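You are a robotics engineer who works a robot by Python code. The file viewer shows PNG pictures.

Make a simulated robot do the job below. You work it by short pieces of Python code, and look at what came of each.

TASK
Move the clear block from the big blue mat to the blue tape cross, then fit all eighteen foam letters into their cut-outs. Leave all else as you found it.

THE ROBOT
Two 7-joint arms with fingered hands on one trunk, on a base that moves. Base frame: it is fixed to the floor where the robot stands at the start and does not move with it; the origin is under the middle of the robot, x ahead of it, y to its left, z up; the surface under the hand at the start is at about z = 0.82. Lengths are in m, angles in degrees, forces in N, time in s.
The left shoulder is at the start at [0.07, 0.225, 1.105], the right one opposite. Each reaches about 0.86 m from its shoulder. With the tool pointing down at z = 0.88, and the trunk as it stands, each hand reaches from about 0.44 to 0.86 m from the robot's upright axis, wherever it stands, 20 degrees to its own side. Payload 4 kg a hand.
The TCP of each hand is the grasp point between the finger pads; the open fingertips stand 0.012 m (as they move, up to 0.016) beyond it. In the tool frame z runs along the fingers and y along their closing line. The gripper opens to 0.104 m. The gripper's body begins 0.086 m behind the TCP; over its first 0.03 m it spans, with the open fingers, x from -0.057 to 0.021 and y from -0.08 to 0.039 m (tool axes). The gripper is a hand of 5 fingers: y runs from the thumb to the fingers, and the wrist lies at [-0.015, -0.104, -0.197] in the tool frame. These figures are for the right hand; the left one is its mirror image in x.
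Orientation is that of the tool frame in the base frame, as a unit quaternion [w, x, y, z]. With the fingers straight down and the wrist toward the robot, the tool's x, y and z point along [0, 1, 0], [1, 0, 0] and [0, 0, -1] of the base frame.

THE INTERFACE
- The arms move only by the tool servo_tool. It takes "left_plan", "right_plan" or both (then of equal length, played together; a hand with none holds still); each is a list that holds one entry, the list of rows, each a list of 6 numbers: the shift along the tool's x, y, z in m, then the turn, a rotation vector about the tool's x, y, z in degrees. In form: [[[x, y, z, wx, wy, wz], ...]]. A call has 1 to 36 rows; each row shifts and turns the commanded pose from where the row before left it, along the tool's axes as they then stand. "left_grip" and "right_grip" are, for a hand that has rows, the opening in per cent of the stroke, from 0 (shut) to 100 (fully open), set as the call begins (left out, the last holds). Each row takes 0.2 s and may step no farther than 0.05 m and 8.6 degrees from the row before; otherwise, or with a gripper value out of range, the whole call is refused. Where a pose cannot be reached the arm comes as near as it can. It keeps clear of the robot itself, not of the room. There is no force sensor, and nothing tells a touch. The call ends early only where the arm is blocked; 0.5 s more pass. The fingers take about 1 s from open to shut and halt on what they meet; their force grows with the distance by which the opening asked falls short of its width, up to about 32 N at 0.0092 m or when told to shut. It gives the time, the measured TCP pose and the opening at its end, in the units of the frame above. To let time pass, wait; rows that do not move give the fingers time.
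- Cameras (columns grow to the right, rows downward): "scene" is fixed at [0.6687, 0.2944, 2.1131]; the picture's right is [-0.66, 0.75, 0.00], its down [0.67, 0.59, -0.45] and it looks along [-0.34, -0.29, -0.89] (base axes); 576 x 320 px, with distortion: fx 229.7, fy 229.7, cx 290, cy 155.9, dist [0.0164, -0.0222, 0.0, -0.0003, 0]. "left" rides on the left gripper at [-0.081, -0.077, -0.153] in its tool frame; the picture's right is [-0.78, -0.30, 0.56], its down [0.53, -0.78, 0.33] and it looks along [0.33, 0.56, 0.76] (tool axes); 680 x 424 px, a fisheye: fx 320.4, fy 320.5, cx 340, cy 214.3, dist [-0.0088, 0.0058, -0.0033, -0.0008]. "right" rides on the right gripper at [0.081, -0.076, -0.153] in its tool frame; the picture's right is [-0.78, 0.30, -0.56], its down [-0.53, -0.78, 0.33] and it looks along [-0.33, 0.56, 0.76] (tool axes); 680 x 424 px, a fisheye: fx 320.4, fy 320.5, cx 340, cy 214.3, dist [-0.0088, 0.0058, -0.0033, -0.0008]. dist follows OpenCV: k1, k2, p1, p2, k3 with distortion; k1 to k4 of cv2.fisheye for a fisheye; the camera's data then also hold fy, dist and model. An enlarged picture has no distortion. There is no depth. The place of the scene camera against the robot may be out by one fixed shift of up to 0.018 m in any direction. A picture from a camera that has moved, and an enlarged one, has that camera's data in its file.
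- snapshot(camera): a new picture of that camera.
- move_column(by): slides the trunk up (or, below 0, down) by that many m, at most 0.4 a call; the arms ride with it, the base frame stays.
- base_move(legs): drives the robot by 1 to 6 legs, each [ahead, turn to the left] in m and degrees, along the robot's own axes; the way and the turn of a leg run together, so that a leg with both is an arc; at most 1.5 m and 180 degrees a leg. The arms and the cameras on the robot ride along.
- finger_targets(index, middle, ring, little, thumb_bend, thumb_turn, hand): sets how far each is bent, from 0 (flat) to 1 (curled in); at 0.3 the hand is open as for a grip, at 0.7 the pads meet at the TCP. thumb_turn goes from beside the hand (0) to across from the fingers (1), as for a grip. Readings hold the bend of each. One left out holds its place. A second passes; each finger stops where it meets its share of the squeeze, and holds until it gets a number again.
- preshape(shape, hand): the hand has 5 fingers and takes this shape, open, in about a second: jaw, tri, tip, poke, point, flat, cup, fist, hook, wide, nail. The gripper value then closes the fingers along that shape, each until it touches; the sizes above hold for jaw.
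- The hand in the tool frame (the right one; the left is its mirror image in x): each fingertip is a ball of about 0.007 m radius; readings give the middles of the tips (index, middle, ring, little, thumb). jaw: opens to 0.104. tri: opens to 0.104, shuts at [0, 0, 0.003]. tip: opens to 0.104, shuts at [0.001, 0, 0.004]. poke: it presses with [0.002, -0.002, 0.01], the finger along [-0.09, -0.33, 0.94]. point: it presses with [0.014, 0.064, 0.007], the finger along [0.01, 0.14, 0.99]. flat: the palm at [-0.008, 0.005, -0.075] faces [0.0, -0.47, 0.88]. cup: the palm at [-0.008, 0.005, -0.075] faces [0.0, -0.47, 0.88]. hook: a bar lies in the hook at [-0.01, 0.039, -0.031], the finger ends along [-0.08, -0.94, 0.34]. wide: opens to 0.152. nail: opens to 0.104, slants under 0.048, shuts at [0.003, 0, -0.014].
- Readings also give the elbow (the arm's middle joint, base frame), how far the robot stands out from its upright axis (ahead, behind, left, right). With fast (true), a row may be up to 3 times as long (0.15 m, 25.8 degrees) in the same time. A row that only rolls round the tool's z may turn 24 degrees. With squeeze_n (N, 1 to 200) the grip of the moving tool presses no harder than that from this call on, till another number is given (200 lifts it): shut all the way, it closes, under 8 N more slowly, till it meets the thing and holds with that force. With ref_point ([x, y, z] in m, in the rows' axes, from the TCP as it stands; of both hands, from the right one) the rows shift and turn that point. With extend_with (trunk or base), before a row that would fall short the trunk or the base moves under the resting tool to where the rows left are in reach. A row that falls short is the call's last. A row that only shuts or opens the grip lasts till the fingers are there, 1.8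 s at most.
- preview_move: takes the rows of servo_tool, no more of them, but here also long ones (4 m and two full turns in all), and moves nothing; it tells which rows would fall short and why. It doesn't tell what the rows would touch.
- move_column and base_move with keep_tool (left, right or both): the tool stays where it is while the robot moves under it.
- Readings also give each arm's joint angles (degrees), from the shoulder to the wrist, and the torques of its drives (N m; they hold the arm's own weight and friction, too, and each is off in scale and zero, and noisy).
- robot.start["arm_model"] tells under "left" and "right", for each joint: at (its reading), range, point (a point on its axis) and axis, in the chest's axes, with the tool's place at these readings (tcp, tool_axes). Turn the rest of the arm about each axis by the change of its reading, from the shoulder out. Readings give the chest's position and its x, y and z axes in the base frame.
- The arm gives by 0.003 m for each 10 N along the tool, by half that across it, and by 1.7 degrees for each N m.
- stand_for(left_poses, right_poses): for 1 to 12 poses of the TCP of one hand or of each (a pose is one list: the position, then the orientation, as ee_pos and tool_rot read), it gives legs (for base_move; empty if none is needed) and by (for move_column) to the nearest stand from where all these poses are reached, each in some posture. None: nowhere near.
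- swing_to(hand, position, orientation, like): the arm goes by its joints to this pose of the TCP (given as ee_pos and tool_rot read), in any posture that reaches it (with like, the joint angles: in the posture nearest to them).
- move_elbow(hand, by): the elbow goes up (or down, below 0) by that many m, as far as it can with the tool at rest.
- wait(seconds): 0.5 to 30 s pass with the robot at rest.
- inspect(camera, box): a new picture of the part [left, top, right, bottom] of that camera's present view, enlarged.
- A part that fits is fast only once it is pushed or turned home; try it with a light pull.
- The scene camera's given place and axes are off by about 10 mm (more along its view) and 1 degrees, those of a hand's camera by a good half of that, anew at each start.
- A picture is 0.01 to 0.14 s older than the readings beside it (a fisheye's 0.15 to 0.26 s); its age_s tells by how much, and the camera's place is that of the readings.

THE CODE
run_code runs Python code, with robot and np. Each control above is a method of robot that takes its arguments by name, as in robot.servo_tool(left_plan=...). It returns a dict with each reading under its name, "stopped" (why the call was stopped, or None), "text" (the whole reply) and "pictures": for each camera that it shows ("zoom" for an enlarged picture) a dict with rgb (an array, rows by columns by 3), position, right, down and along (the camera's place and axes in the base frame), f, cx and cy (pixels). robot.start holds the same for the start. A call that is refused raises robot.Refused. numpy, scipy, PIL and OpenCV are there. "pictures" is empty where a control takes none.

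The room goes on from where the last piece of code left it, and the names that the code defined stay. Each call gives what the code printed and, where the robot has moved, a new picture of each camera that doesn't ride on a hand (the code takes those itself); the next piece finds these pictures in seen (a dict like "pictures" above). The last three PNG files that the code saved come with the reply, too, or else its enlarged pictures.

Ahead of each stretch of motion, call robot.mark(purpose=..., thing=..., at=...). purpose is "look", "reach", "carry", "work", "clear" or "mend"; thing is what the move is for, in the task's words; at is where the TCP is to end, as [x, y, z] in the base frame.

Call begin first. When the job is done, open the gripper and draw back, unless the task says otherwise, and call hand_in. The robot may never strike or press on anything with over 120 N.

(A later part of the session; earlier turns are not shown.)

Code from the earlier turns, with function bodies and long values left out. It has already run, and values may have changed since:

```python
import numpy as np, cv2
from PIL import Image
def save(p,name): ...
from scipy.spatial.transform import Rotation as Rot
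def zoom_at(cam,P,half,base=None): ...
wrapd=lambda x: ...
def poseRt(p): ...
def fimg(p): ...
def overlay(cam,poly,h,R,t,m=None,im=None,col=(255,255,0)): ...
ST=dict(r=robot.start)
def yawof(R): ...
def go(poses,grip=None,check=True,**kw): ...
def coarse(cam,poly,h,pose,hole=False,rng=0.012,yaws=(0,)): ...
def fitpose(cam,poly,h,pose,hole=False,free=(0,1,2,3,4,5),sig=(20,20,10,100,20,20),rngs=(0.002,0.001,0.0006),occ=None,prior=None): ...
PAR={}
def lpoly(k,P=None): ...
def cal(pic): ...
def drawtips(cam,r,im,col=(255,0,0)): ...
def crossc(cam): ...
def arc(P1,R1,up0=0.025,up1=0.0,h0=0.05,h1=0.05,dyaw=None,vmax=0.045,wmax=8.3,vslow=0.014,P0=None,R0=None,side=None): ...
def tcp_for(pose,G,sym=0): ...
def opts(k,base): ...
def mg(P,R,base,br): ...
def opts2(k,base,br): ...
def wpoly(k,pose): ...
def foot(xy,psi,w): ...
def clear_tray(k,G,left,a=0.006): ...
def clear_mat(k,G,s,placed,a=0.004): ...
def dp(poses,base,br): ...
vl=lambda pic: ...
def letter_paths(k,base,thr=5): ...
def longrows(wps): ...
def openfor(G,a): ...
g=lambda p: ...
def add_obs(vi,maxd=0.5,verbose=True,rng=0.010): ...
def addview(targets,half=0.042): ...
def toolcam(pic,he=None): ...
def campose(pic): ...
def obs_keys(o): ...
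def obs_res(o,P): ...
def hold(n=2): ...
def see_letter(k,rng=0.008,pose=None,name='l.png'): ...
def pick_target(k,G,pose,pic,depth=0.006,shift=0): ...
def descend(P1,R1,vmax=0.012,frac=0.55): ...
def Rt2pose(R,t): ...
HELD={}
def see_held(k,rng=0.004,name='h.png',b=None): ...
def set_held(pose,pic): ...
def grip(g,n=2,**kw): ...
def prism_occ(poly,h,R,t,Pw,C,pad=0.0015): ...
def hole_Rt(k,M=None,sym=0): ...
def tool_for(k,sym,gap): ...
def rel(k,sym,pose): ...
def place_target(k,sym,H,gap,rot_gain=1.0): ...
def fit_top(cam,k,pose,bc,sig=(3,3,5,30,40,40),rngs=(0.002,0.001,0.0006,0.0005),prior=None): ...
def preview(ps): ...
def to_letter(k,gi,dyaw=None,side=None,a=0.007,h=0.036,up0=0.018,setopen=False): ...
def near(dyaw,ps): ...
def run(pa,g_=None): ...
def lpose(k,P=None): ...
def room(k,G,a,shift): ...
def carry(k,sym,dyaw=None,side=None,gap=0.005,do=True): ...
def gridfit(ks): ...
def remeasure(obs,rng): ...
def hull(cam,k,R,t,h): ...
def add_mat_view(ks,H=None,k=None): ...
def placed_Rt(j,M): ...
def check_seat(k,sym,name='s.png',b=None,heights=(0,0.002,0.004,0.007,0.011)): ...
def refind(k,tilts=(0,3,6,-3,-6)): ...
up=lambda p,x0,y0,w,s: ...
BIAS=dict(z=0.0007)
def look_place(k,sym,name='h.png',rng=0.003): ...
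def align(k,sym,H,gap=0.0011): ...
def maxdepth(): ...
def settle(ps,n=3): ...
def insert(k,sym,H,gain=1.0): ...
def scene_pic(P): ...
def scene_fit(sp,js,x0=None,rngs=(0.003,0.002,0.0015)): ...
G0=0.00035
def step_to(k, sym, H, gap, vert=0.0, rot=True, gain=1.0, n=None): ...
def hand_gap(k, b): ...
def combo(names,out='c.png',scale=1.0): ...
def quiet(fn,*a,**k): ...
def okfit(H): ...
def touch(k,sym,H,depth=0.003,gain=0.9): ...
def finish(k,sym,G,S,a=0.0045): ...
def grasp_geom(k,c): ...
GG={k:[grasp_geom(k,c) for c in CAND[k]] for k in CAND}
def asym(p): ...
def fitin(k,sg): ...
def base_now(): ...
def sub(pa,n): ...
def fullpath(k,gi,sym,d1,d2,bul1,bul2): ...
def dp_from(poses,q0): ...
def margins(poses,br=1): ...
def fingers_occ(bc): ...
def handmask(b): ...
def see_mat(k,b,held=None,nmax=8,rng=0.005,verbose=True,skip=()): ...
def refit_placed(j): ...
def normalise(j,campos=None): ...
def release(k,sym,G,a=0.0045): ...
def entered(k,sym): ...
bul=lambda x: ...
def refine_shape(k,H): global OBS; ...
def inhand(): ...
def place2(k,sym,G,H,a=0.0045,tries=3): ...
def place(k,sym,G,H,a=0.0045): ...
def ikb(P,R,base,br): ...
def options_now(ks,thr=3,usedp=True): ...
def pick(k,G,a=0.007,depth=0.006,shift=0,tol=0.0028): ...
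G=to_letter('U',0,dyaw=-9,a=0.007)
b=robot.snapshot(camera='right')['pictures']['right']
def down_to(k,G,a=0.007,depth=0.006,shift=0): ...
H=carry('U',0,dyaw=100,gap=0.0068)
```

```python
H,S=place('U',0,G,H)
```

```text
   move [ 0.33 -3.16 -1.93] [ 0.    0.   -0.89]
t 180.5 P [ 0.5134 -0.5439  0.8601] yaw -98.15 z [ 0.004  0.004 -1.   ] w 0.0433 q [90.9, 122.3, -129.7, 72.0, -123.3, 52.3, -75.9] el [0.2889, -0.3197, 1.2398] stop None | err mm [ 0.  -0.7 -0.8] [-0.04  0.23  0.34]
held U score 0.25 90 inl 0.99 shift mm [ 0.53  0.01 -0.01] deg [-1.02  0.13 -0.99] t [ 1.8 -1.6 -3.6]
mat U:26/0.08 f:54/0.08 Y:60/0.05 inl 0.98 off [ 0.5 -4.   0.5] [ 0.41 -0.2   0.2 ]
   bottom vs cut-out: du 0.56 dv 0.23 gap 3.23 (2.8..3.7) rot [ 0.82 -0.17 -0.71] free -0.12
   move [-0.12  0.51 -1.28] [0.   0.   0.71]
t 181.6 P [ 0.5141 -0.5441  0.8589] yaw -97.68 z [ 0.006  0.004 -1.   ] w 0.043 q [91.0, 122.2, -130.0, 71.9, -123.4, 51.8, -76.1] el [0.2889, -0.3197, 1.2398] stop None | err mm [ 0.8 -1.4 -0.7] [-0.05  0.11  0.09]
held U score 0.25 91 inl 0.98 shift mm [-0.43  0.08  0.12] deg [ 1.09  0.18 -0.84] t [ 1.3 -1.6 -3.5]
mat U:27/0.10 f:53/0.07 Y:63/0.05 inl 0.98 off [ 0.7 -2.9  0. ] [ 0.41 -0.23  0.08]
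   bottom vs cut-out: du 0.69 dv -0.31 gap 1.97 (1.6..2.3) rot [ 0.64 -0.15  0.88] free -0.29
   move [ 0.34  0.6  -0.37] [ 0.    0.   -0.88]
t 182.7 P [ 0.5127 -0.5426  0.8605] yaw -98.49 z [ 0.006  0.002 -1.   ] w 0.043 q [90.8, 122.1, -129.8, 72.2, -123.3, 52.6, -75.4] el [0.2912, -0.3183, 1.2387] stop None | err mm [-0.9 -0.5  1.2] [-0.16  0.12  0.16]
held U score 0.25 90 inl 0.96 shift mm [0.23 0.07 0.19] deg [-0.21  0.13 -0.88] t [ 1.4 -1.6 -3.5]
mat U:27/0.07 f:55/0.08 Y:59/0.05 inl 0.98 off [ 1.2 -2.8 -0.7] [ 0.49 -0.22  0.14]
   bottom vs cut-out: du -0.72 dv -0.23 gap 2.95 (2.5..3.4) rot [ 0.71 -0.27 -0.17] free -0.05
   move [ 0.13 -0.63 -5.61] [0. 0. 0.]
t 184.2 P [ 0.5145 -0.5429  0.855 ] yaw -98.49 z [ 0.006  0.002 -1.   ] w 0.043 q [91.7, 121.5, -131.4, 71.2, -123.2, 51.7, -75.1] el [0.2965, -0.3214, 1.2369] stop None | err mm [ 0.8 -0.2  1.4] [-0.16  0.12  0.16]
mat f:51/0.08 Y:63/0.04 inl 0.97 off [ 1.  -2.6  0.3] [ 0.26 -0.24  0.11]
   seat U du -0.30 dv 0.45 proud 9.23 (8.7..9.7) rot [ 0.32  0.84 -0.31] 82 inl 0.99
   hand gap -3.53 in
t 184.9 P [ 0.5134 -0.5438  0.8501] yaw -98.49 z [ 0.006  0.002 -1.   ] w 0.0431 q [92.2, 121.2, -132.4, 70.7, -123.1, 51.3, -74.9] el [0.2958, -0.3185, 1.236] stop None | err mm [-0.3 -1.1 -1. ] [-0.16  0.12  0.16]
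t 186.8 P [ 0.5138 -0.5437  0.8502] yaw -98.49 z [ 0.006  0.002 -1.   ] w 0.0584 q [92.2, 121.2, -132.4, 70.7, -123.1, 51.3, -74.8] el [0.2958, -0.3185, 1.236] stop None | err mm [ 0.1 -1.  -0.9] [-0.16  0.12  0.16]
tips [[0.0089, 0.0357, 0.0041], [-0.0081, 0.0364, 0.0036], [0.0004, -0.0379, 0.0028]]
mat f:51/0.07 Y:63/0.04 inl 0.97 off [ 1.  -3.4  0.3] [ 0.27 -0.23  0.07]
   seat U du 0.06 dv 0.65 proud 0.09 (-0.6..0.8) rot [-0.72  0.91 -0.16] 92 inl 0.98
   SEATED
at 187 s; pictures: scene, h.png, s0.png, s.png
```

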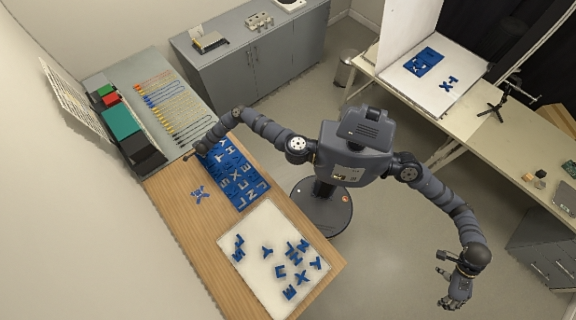

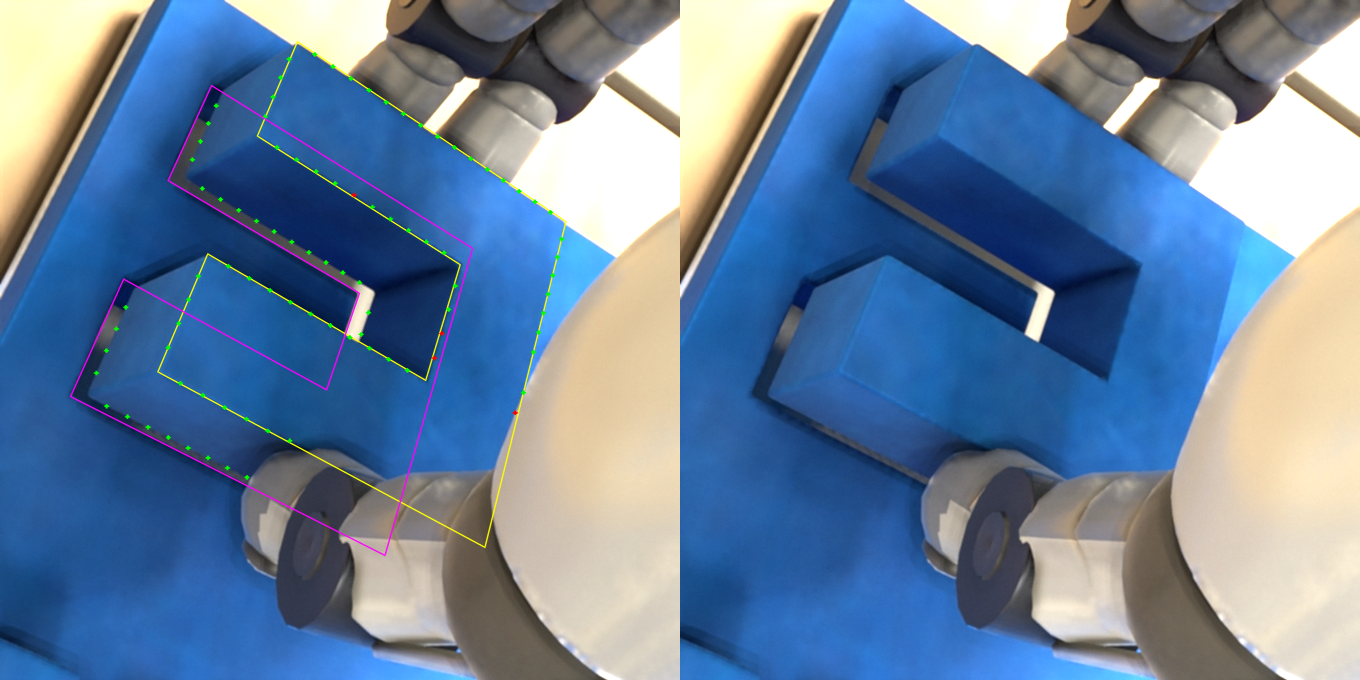

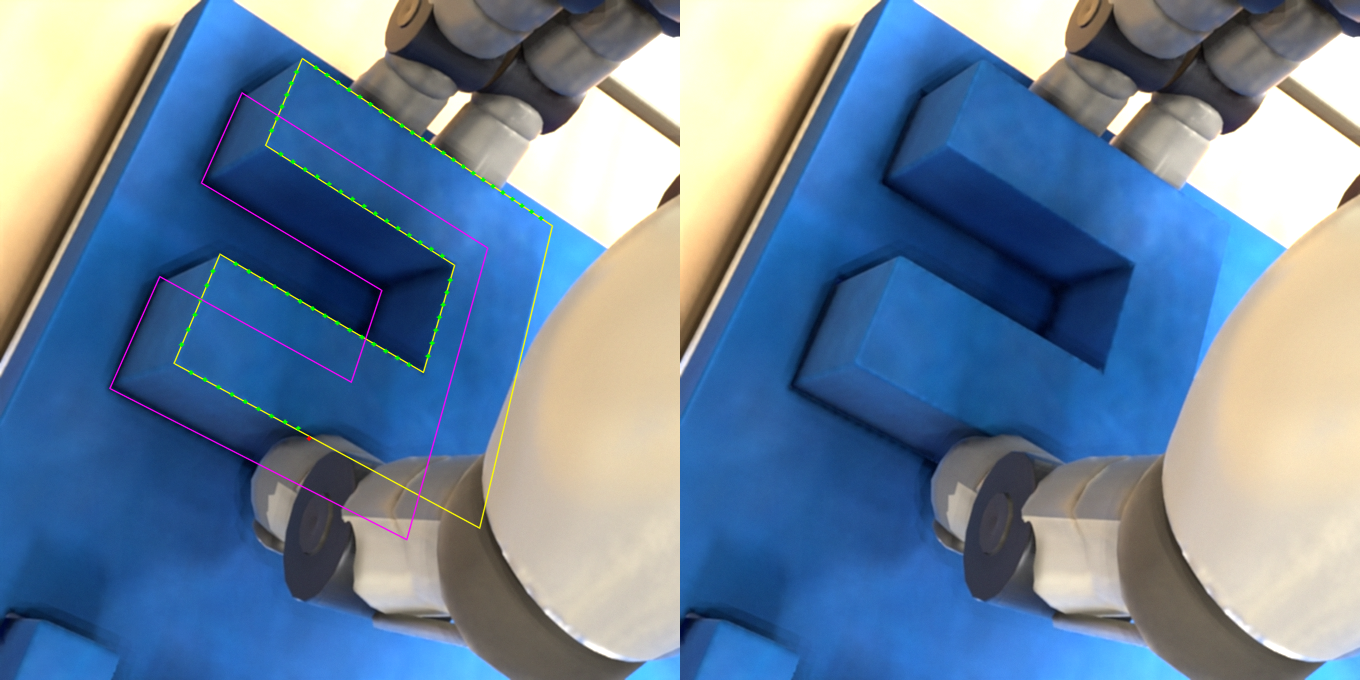

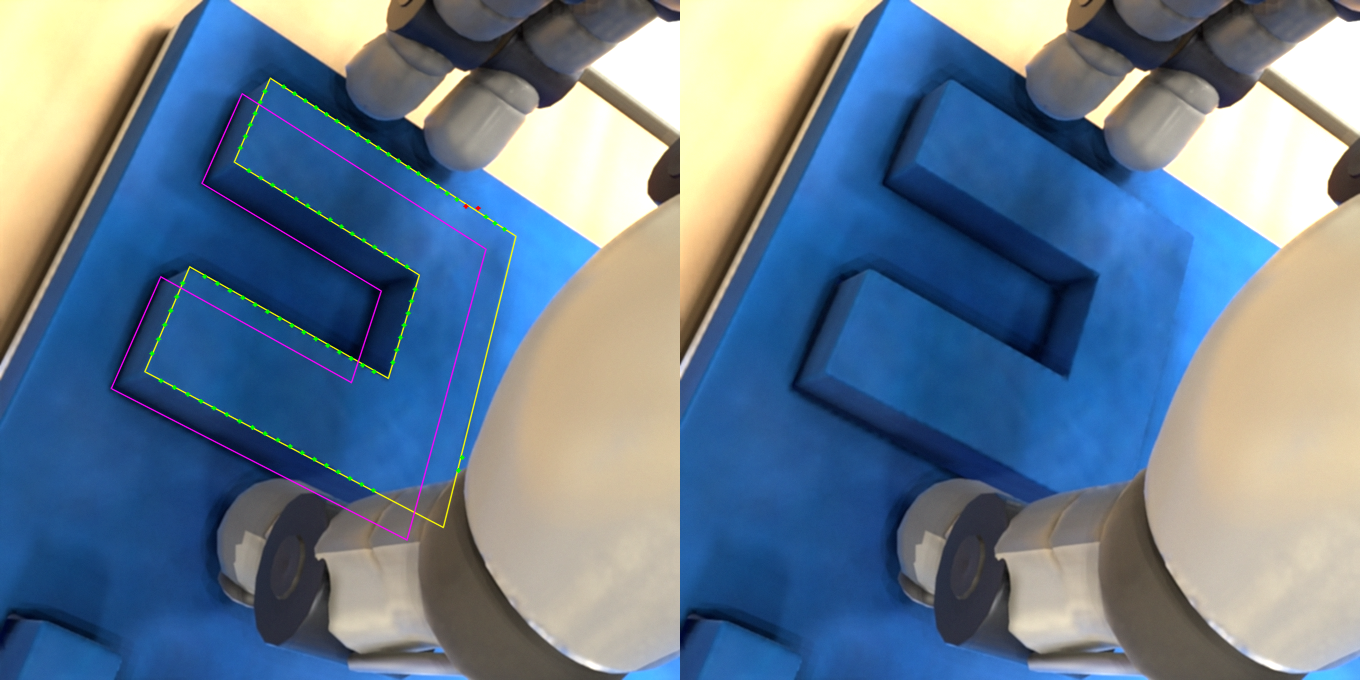

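```python
o=options_now('YLSJC')
print(GG['Y'][0], openfor(GG['Y'][0],0.007), ST['open'])
for a_,sh in ((0.007,0),(0.008,-0.002),(0.009,-0.003)): print(a_,sh,room('Y',GG['Y'][0],a_,sh))
print(np.round(lpoly('Y')*1000,1))
```

```text
Y 0 g 270 sym 0 d1 -119 d2 30 bul 0 ends 49 27 path 17 mat room 13.3
L 2 g 90 sym 0 d1 87 d2 4 bul 0.06 ends 20 12 path 2 mat room 31.0
L 3 g 270 sym 0 d1 -93 d2 4 bul 0 ends 44 41 path 14 mat room 33.2
S 0 g 90 sym 0 d1 95 d2 -4 bul 0 ends 14 36 path 11 mat room 31.6
S 0 g 90 sym 180 d1 95 d2 -184 bul 0 ends 14 44 path 14 mat room 38.5
S 1 g 270 sym 0 d1 -85 d2 -4 bul 0 ends 20 44 path 16 mat room 38.4
S 1 g 270 sym 180 d1 -85 d2 176 bul 0 ends 20 36 path 9 mat room 31.6
S 1 g 270 sym 180 d1 -85 d2 -184 bul 0 ends 20 36 path 16 mat room 31.6
J 0 g 180 sym 0 d1 94 d2 87 bul 0 ends 8 21 path -99 mat room 4.2
C 0 g 90 sym 0 d1 -28 d2 119 bul 0.06 ends 20 17 path -1 mat room 2.1
C 1 g 270 sym 0 d1 -208 d2 119 bul 0 ends 25 41 path 6 mat room 2.5
C 2 g 180 sym 0 d1 62 d2 119 bul 0 ends 28 37 path -99 mat room 35.3
{'g': np.float64(4.71238898038469), 'c': array([-1.18484578e-18, -6.45000000e-03]), 'w': np.float64(0.03769999999999804), 'wmax': np.float64(0.03769999999999804), 'ex': array([ 1.0000000e+00, -1.8369702e-16]), 'ey': array([-1.8369702e-16, -1.0000000e+00]), 'ys': array([ 0.02585,  0.02585, -0.02585]), 'cand': (270, 0, 0)} 49.11153846153658 56.730769230769226
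0.007 0 [(2.6, 'Y'), (35.1, 'L'), (60.3, 'C'), (64.8, 'H')]
0.008 -0.002 [(4.4, 'Y'), (36.0, 'L'), (60.3, 'C'), (65.6, 'H')]
0.009 -0.003 [(5.7, 'Y'), (36.0, 'L'), (60.3, 'C'), (65.6, 'H')]
[[ -7.9  -4.7]
 [ -7.9 -25.4]
 [  7.7 -25.3]
 [  7.7  -4.8]
 [ 31.4  25.1]
 [ 13.4  25.2]
 [ -0.2   7.8]
 [-13.6  25.2]
 [-31.5  25.2]]
at 187 s; pictures: scene
```

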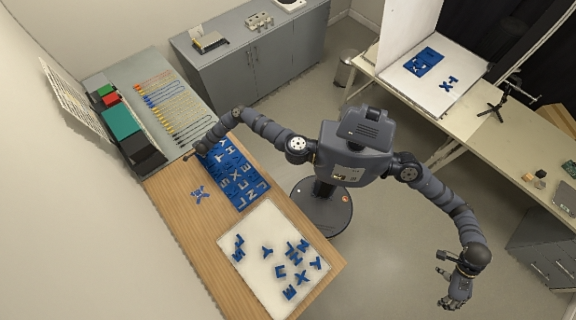

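```python
G=to_letter('Y',0,dyaw=-119,a=0.0107)
pose,pic,s,inl=see_letter('Y')
```

```text
room on tray [('L', np.float64(31.8)), ('L', np.float64(41.5)), ('C', np.float64(60.2))]
22 rows
t 191.3 P [0.6456 0.1505 0.8804] yaw 142.72 z [ 0.001 -0.002 -1.   ] w 0.0584 q [85.1, 57.6, -115.3, 85.5, -48.4, 62.9, 76.3] el [0.5831, -0.1221, 1.2306] stop None | err mm [-1.1  0.8 -1. ] [-0.1  -0.05  0.42]
letter Y score 0.25 57 inl 1.00 vs model [ 1.9  0.2  0.8 -0.8  5.8 -0.7]
at 191 s; pictures: scene, l.png
```

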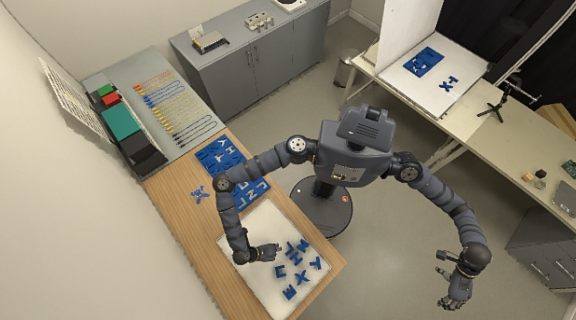

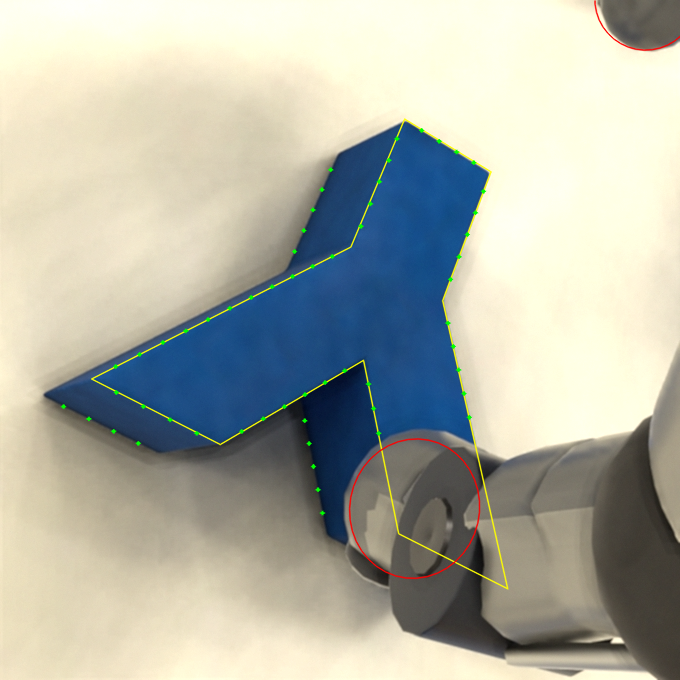

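```python
H=pick('Y',G,a=0.0107,depth=0.006,shift=-0.0015)
print(H and H['ok'])
```

```text
letter Y score 0.25 57 inl 0.96 vs model [ 1.9  0.3  0.5 -2.1  0.7 -4.4]
move [  3.8  -2.1 -35.2] dyaw -0.36
t 193.0 P [0.6498 0.146  0.8453] yaw 142.21 z [ 0.001 -0.002 -1.   ] w 0.0584 q [80.2, 55.5, -114.9, 80.9, -47.4, 60.8, 72.4] el [0.5883, -0.114, 1.2135] stop None | err mm [-0.7 -1.6 -0.8] [-0.1  -0.05  0.27]
letter Y score 0.24 59 inl 1.00 vs model [-0.6  0.2 -1.   2.2  0.2 -0.5]
move [-0.   2.1 -0.2] dyaw 0.10
t 195.5 P [0.6499 0.1462 0.8458] yaw 142.21 z [ 0.001 -0.002 -1.   ] w 0.0245 q [80.2, 55.5, -114.8, 80.9, -47.4, 60.9, 72.4] el [0.5883, -0.114, 1.2135] stop None | err mm [-0.6 -1.4 -0.3] [-0.1  -0.05  0.27]
tips [[0.0089, 0.014, 0.0034], [-0.0077, 0.0215, 0.0037], [0.0014, -0.0216, 0.0032]]
held Y score 0.17 14 inl 0.86 shift mm [ 0.6   1.75 -1.34] deg [-3.48  2.97  0.34] t [-3.4 -3.  -0.7]
False
at 196 s; pictures: scene, l2.png, l.png
```

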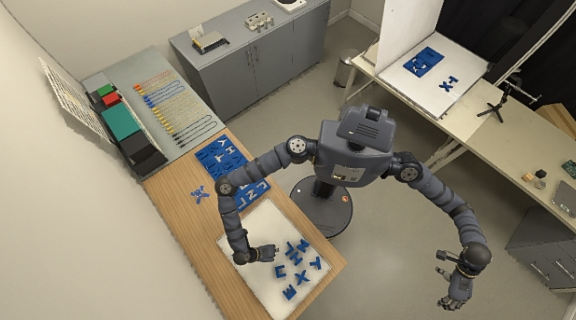

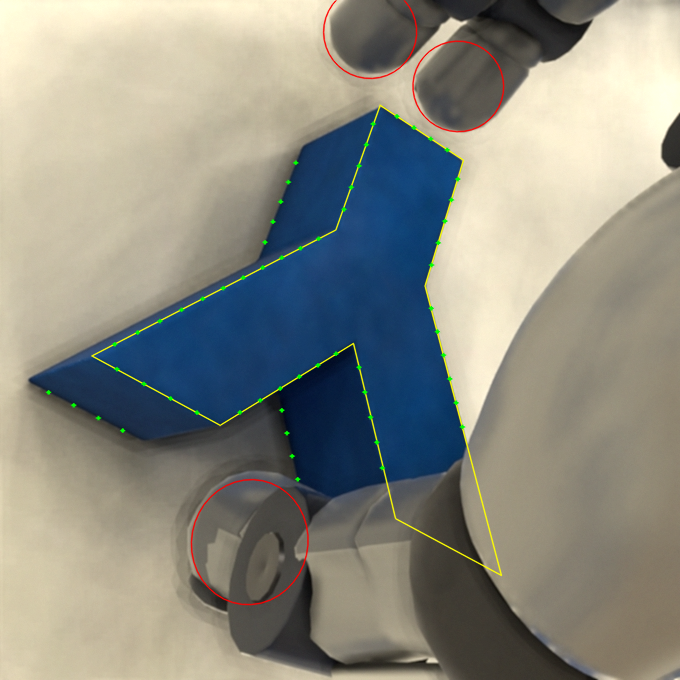

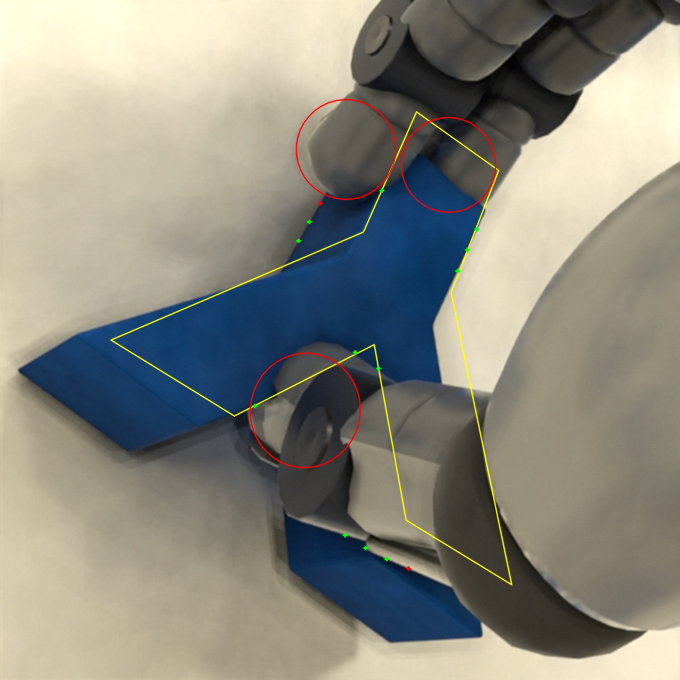

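```python
def see_held_wide(k,yaws=range(-24,25,3),rng=0.012,name='l.png'):
    b=robot.snapshot(camera='right')['pictures']['right']
    Pc,Rc=campose(b); pose=Rt2pose(Rc@HELD['R'],Pc+Rc@HELD['t']); h=PAR['th'][0]/1000; pose[4:]=0
    p=zoom_at('right',pose[:3]-[0,0,0.012],0.055,b); fimg(p); cam=cal(p)
    p1,s=coarse(cam,lpoly(k),h,pose,rng=rng,yaws=tuple(yaws))
    p2,m,rr=fitpose(cam,lpoly(k),h,p1,sig=(20,20,5,100,60,60),rngs=(0.003,0.002,0.001,0.0006,0.0005))
    R,t=poseRt(p2); HELD['R']=Rc.T@R; HELD['t']=Rc.T@(t-Pc)
    im=overlay(cam,lpoly(k),h,R,t,m)
    Image.fromarray(drawtips(cam,dict(ST['r'],right_ee_pos=Pc),im.copy())).save(name)
    print('held',k,'score %.2f'%s,len(rr),'inl %.2f'%(np.abs(rr)<0.25).mean(),'shift mm',np.round((p2-pose)[:3]*1000,2),'deg',np.round(np.degrees([wrapd(np.degrees(p2[3]-pose[3]))*np.pi/180,*p2[4:]]),2),'t',np.round(HELD['t']*1000,1), 'z',p2[2])
    return dict(pose=p2,pic=p,cam=cam,base=b,im=im,s=s,inl=(np.abs(rr)<0.25).mean(),n=len(rr))
H=see_held_wide('Y')
```

```text
held Y score 0.24 50 inl 1.00 shift mm [ 2.8  -5.84  2.13] deg [-5.92  0.33 -3.66] t [-0.5 -8.8 -2.9] z 0.8485807043482563
at 196 s; pictures: l.png
```

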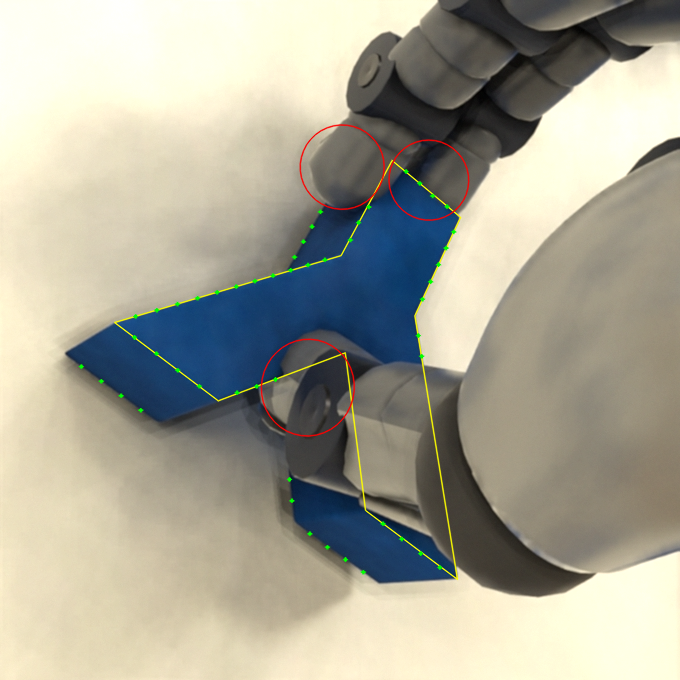

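```python
H=see_held('Y',name=None)
print(np.degrees(Rot.from_matrix(HELD['R']).as_euler('xyz')))
Ph,Rh=tool_for('Y',0,0.009); print(Ph,np.degrees(yawof(Rh)),Rh[:,2], np.degrees(yawof(ST['R'])))
pa=carry('Y',0,dyaw=38,gap=0.009,do=False)
H=carry('Y',0,dyaw=38,gap=0.009)
```

```text
held Y score 0.24 50 inl 1.00 shift mm [ 0.02 -0.03  0.04] deg [-0.02  0.41 -3.6 ] t [-0.5 -8.9 -2.9]
[-177.99805914   -3.06207529    9.26879582]
[ 0.35717642 -0.52169199  0.8662387 ] -178.4665326574644 [-0.03770807 -0.04358387 -0.99833789] 141.93768932113238
22 rows every row is in reach
22 rows every row is in reach
t 200.1 P [ 0.3564 -0.5197  0.8651] yaw -178.60 z [-0.042 -0.046 -0.998] w 0.0254 q [90.1, 122.6, -134.5, 61.0, -91.2, 83.7, -29.4] el [0.2867, -0.3191, 1.2423] stop None | err mm [ 0.4 -0.3 -0.9] [ 0.14 -0.   -0.05]
[[0.0081, 0.0136, 0.0015], [-0.0092, 0.0206, 0.0041], [-0.0001, -0.0209, 0.0033]]
held Y score 0.24 47 inl 0.96 shift mm [ 0.12  0.85 -0.13] deg [ 0.74  2.63 -0.45] t [-1.3 -9.  -2.8]
mat Y:35/0.08 H:42/0.05 z:56/0.04 v:68/0.12 E:108/0.06 inl 1.00 off [-0.9 -3.8 -0.6] [-0.13 -0.19 -0.2 ]
   bottom vs cut-out: du -5.20 dv 0.77 gap 7.45 (5.9..8.9) rot [-0.12  2.77  0.67] free -4.21
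at 200 s; pictures: scene, h.png, r.png
```

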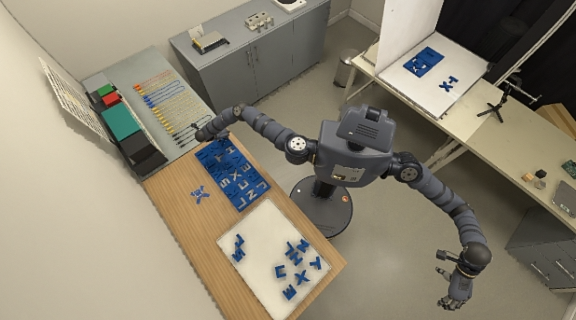

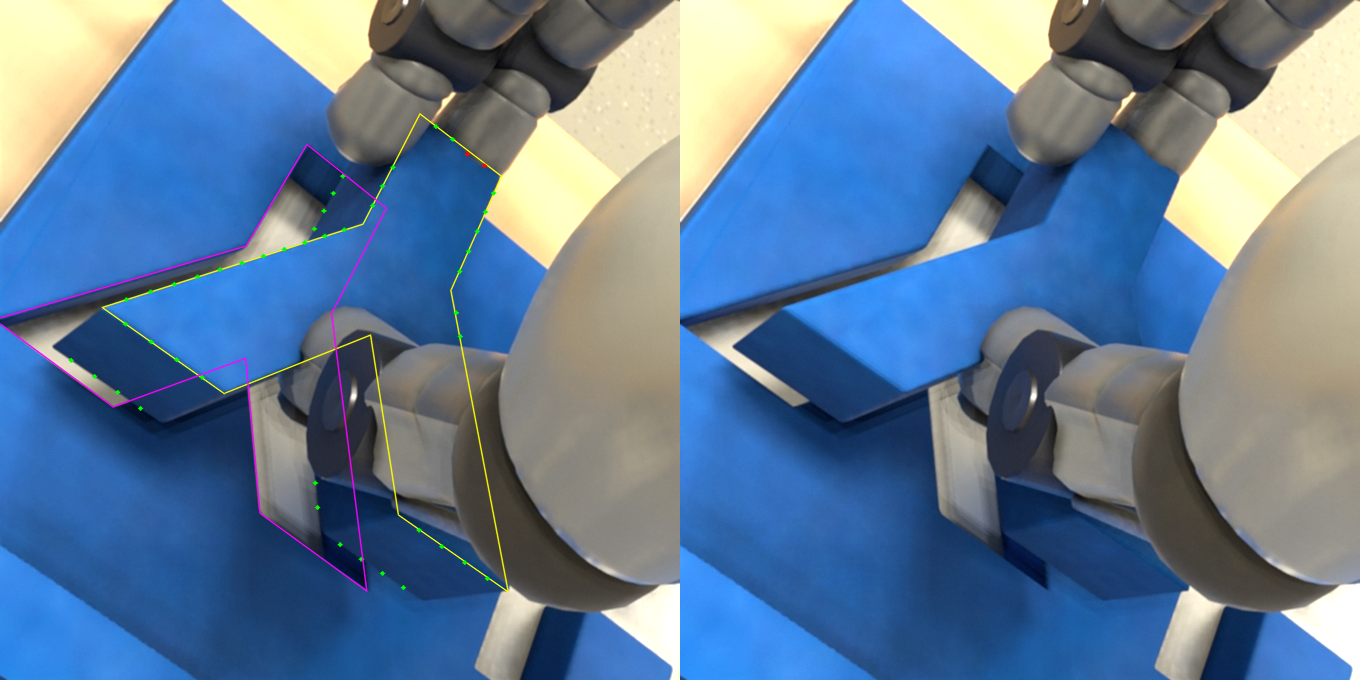

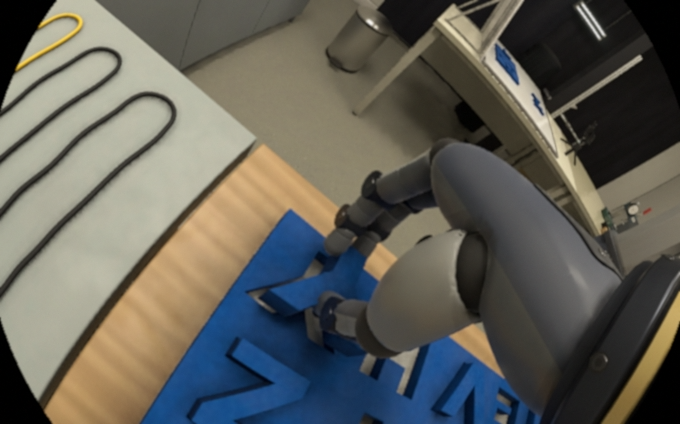

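```python
step_to('Y',0,H,0.0025,vert=0.003,rot=True); H=look_place('Y',0)
print([ST['r']['right_fingertips'][i] for i in (0,1,4)])
```

```text
move [-1.41 -4.03 -4.45] [-2.76  0.27 -0.68]
t 201.4 P [ 0.355  -0.5242  0.8618] yaw -179.32 z [-0.049 -0.095 -0.994] w 0.0243 q [89.9, 122.5, -135.6, 62.1, -92.4, 82.1, -25.9] el [0.2864, -0.3222, 1.2382] stop None | err mm [ 0.4 -0.8  0.3] [0.04 0.08 0.03]
held Y score 0.23 45 inl 0.96 shift mm [0.01 0.15 0.06] deg [ 0.7   0.81 -0.65] t [-1.6 -8.9 -2.7]
mat Y:17/0.04 H:51/0.05 z:53/0.03 v:67/0.07 E:71/0.04 inl 1.00 off [ 0.8 -3.8  0.1] [ 0.04 -0.12  0.  ]
   bottom vs cut-out: du -0.96 dv -0.61 gap 3.50 (3.2..4.1) rot [0.43 0.84 0.9 ] free -0.91
[[0.008, 0.0142, 0.0029], [-0.0092, 0.0206, 0.0041], [0.0001, -0.0214, 0.0015]]
at 201 s; pictures: scene, h.png
```

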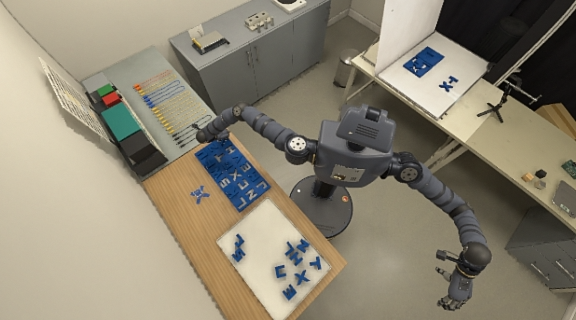

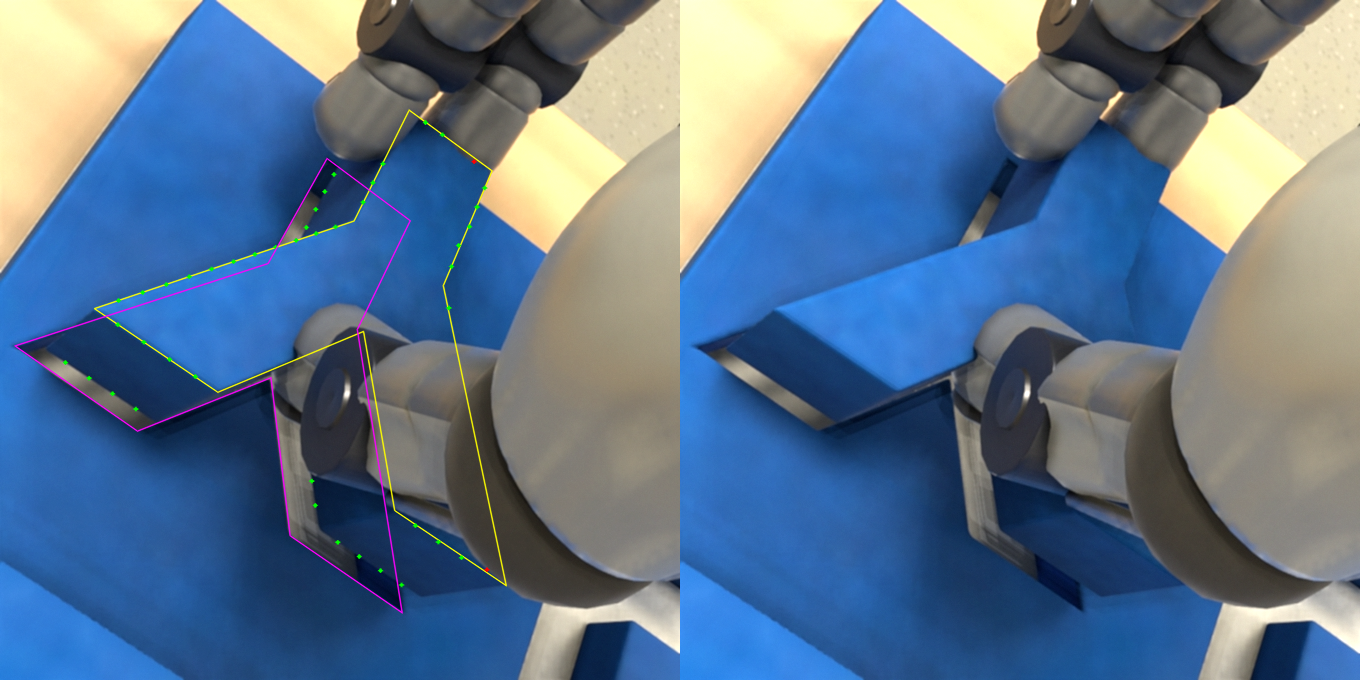

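```python
H,S=place2('Y',0,G,H)
```

```text
move [ 0.4  -0.8  -1.55] [ 0.   0.  -0.9]
t 202.5 P [ 0.3558 -0.5244  0.86  ] yaw -179.97 z [-0.048 -0.096 -0.994] w 0.0243 q [90.8, 122.0, -136.4, 60.8, -91.9, 82.3, -26.0] el [0.2884, -0.3207, 1.2418] stop None | err mm [ 0.8 -0.2  0. ] [-0.06 -0.03  0.3 ]
held Y score 0.23 49 inl 0.84 shift mm [ 1.32 -0.96  1.6 ] deg [-0.99 -1.97 -0.29] t [ -0.6 -10.1  -4.1]
mat Y:10/0.04 H:50/0.06 z:53/0.05 v:66/0.09 E:62/0.03 inl 0.99 off [-0.3 -3.4 -0.7] [ 0.07 -0.04  0.  ]
   bottom vs cut-out: du 2.08 dv 1.31 gap 3.74 (2.9..5.1) rot [ 0.54 -1.99 -0.93] free -2.05
   move [-0.83  1.29 -1.76] [2.05 0.26 0.93]
t 203.6 P [ 0.3562 -0.5233  0.8595] yaw -179.05 z [-0.057 -0.064 -0.996] w 0.0243 q [91.7, 121.5, -137.2, 59.3, -91.1, 83.0, -28.8] el [0.2963, -0.3221, 1.2356] stop None | err mm [ 2.  -0.3  1.3] [-0.22  0.31  0.19]
held Y score 0.22 45 inl 0.93 shift mm [-1.22  0.83 -1.14] deg [ 1.02  2.56 -0.27] t [-1.6 -8.8 -2.7]
mat Y:16/0.06 H:49/0.06 z:53/0.06 v:68/0.08 E:90/0.06 inl 0.99 off [ 0.  -4.5 -0.8] [-0.02 -0.    0.05]
   bottom vs cut-out: du -1.80 dv -0.49 gap 1.04 (-0.4..2.4) rot [-0.07  2.6   0.94] free -1.50
   move [ 0.27 -0.75  0.36] [-2.58  0.28 -0.94]
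t 205.0 P [ 0.3541 -0.5229  0.8597] yaw 179.73 z [-0.061 -0.109 -0.992] w 0.0247 q [90.6, 121.6, -137.1, 61.2, -92.0, 82.2, -24.8] el [0.2939, -0.3192, 1.2381] stop None | err mm [-0.3  0.8  1.1] [-0.26  0.14  0.06]
held Y score 0.23 44 inl 0.93 shift mm [0.84 0.13 0.36] deg [1.13 0.64 0.37] t [-1.8 -9.6 -2.9]
mat Y:16/0.06 H:51/0.04 z:51/0.02 v:64/0.06 E:54/0.04 inl 0.98 off [ 0.2 -4.  -0.3] [ 0.04 -0.01  0.09]
   bottom vs cut-out: du -0.58 dv -0.39 gap 1.69 (1.2..2.0) rot [-0.46  0.54  1.1 ] free -0.61
not lined up
at 205 s; pictures: scene, h.png
```

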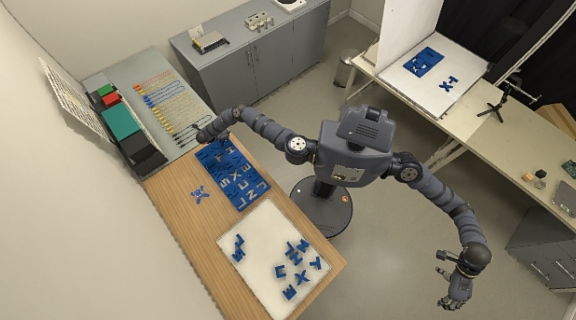

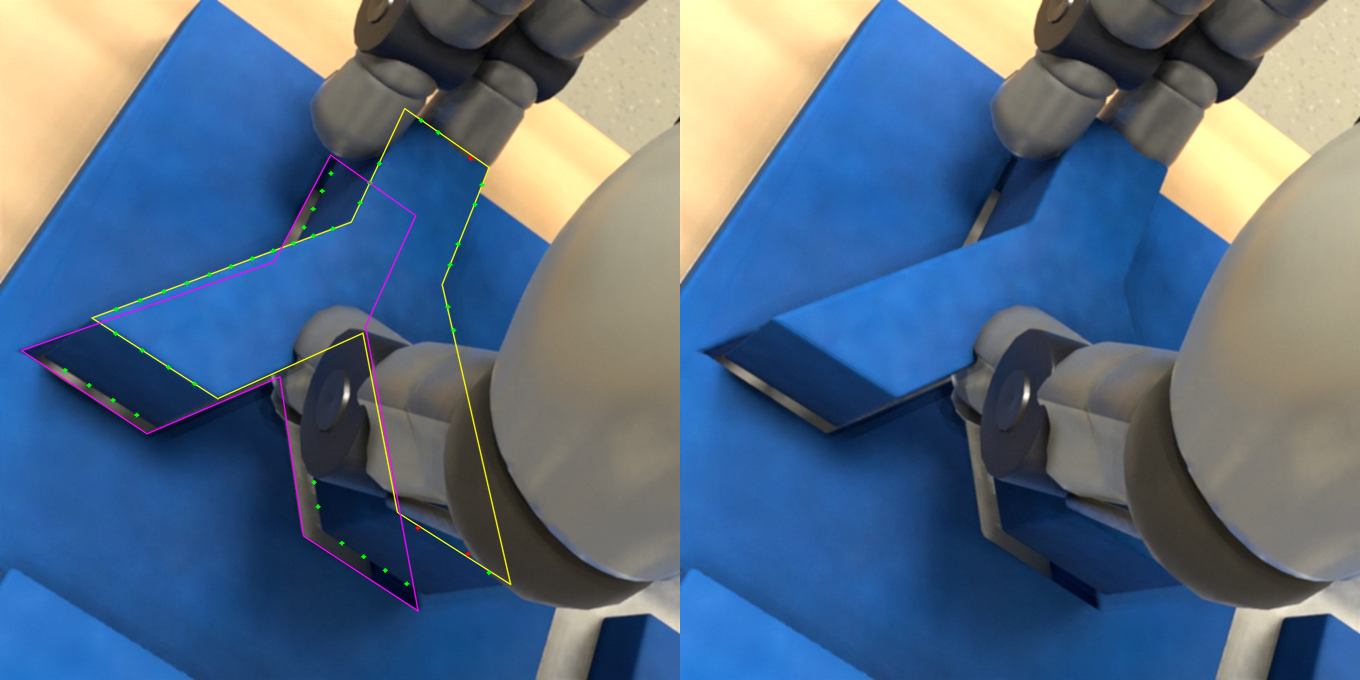

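```python
for i in range(4):
    H=look_place('Y',0,rng=0.0015)
print(H['base'].keys())
print(G0,BIAS)
```

```text
held Y score 0.23 45 inl 0.93 shift mm [ 0.07 -0.09  0.12] deg [-0.    0.63  0.38] t [-1.8 -9.5 -2.9]
mat Y:16/0.06 H:51/0.05 z:52/0.03 v:64/0.05 E:54/0.04 inl 0.99 off [ 0.2 -4.  -0.4] [0.07 0.04 0.09]
   bottom vs cut-out: du -0.55 dv -0.38 gap 1.71 (1.2..2.0) rot [-0.41  0.51  1.1 ] free -0.58
held Y score 0.23 46 inl 0.93 shift mm [ 0.09 -0.08  0.22] deg [0.02 0.63 0.33] t [-1.8 -9.5 -2.9]
mat Y:16/0.08 H:51/0.04 z:52/0.03 v:64/0.05 E:54/0.04 inl 0.98 off [ 0.2 -4.  -0.4] [0.07 0.03 0.1 ]
   bottom vs cut-out: du -0.54 dv -0.38 gap 1.72 (1.3..2.0) rot [-0.37  0.52  1.11] free -0.59
held Y score 0.23 47 inl 0.94 shift mm [ 0.1  -0.09  0.17] deg [-0.01  0.65  0.34] t [-1.8 -9.5 -2.8]
mat Y:16/0.08 H:51/0.04 z:52/0.03 v:64/0.05 E:54/0.04 inl 0.98 off [ 0.2 -4.  -0.4] [0.07 0.03 0.1 ]
   bottom vs cut-out: du -0.55 dv -0.39 gap 1.69 (1.2..1.9) rot [-0.38  0.54  1.11] free -0.59
held Y score 0.23 46 inl 0.93 shift mm [ 0.1  -0.08  0.22] deg [0.01 0.63 0.33] t [-1.8 -9.5 -2.9]
mat Y:16/0.08 H:51/0.04 z:52/0.02 v:64/0.05 E:54/0.04 inl 0.98 off [ 0.2 -4.  -0.4] [0.07 0.03 0.09]
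   bottom vs cut-out: du -0.54 dv -0.38 gap 1.73 (1.3..2.0) rot [-0.38  0.52  1.11] free -0.58
dict_keys(['position', 'right', 'down', 'along', 'f', 'cx', 'cy', 'fy', 'dist', 'model', 'age_s', 'rgb'])
0.00035 {'z': 0.0002}
at 205 s; pictures: h.png
```

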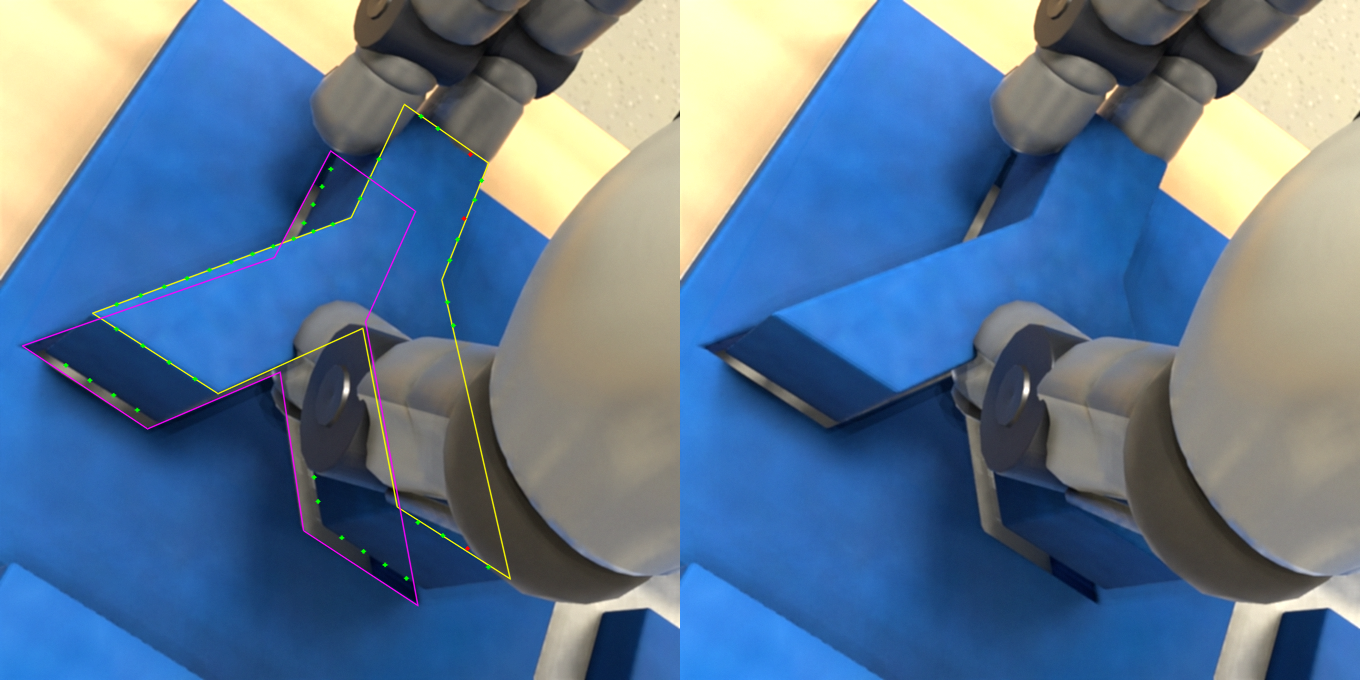

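```python
S=touch('Y',0,H,gain=1.0)
if S['in']: S=finish('Y',0,G,S)
```

```text
move [ 0.26 -0.39 -4.38] [ 0.    0.   -1.11]
t 206.5 P [ 0.3557 -0.525   0.8565] yaw 178.84 z [-0.062 -0.105 -0.993] w 0.0245 q [92.2, 121.0, -138.7, 59.4, -91.3, 82.3, -24.8] el [0.297, -0.3195, 1.2331] stop None | err mm [ 1.  -0.9  2.3] [-0.12  0.1   0.27]
mat H:48/0.05 z:50/0.02 v:57/0.08 E:39/0.03 inl 0.99 off [ 0.4 -5.1 -0.7] [ 0.04 -0.15  0.1 ]
   seat Y du 0.86 dv 0.94 proud 9.32 (9.1..9.4) rot [-0.23  0.15  0.2 ] 53 inl 0.91
   hand gap -3.12 in
t 207.2 P [ 0.355  -0.5241  0.8518] yaw 178.83 z [-0.064 -0.105 -0.992] w 0.0239 q [93.0, 120.8, -139.6, 59.1, -91.2, 82.0, -24.8] el [0.2964, -0.319, 1.2277] stop None | err mm [0.3 0.  0.6] [-0.12  0.26  0.26]
t 209.3 P [ 0.3553 -0.5244  0.8517] yaw 178.76 z [-0.063 -0.104 -0.993] w 0.0381 q [93.0, 120.8, -139.6, 59.0, -91.3, 82.0, -24.8] el [0.2964, -0.319, 1.2277] stop None | err mm [ 0.6 -0.3  0.5] [-0.05  0.17  0.18]
tips [[0.0084, 0.0253, 0.0045], [-0.0097, 0.0259, 0.0038], [-0.0006, -0.0279, 0.0029]]
mat H:52/0.04 z:50/0.02 v:54/0.09 E:31/0.03 inl 0.99 off [ 0.4 -4.1 -0.3] [ 0.01 -0.1   0.09]
   seat Y du 0.50 dv -0.14 proud 0.94 (0.7..1.2) rot [0.51 0.06 0.01] 52 inl 0.98
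   SEATED
at 209 s; pictures: scene, s0.png, s.png
```

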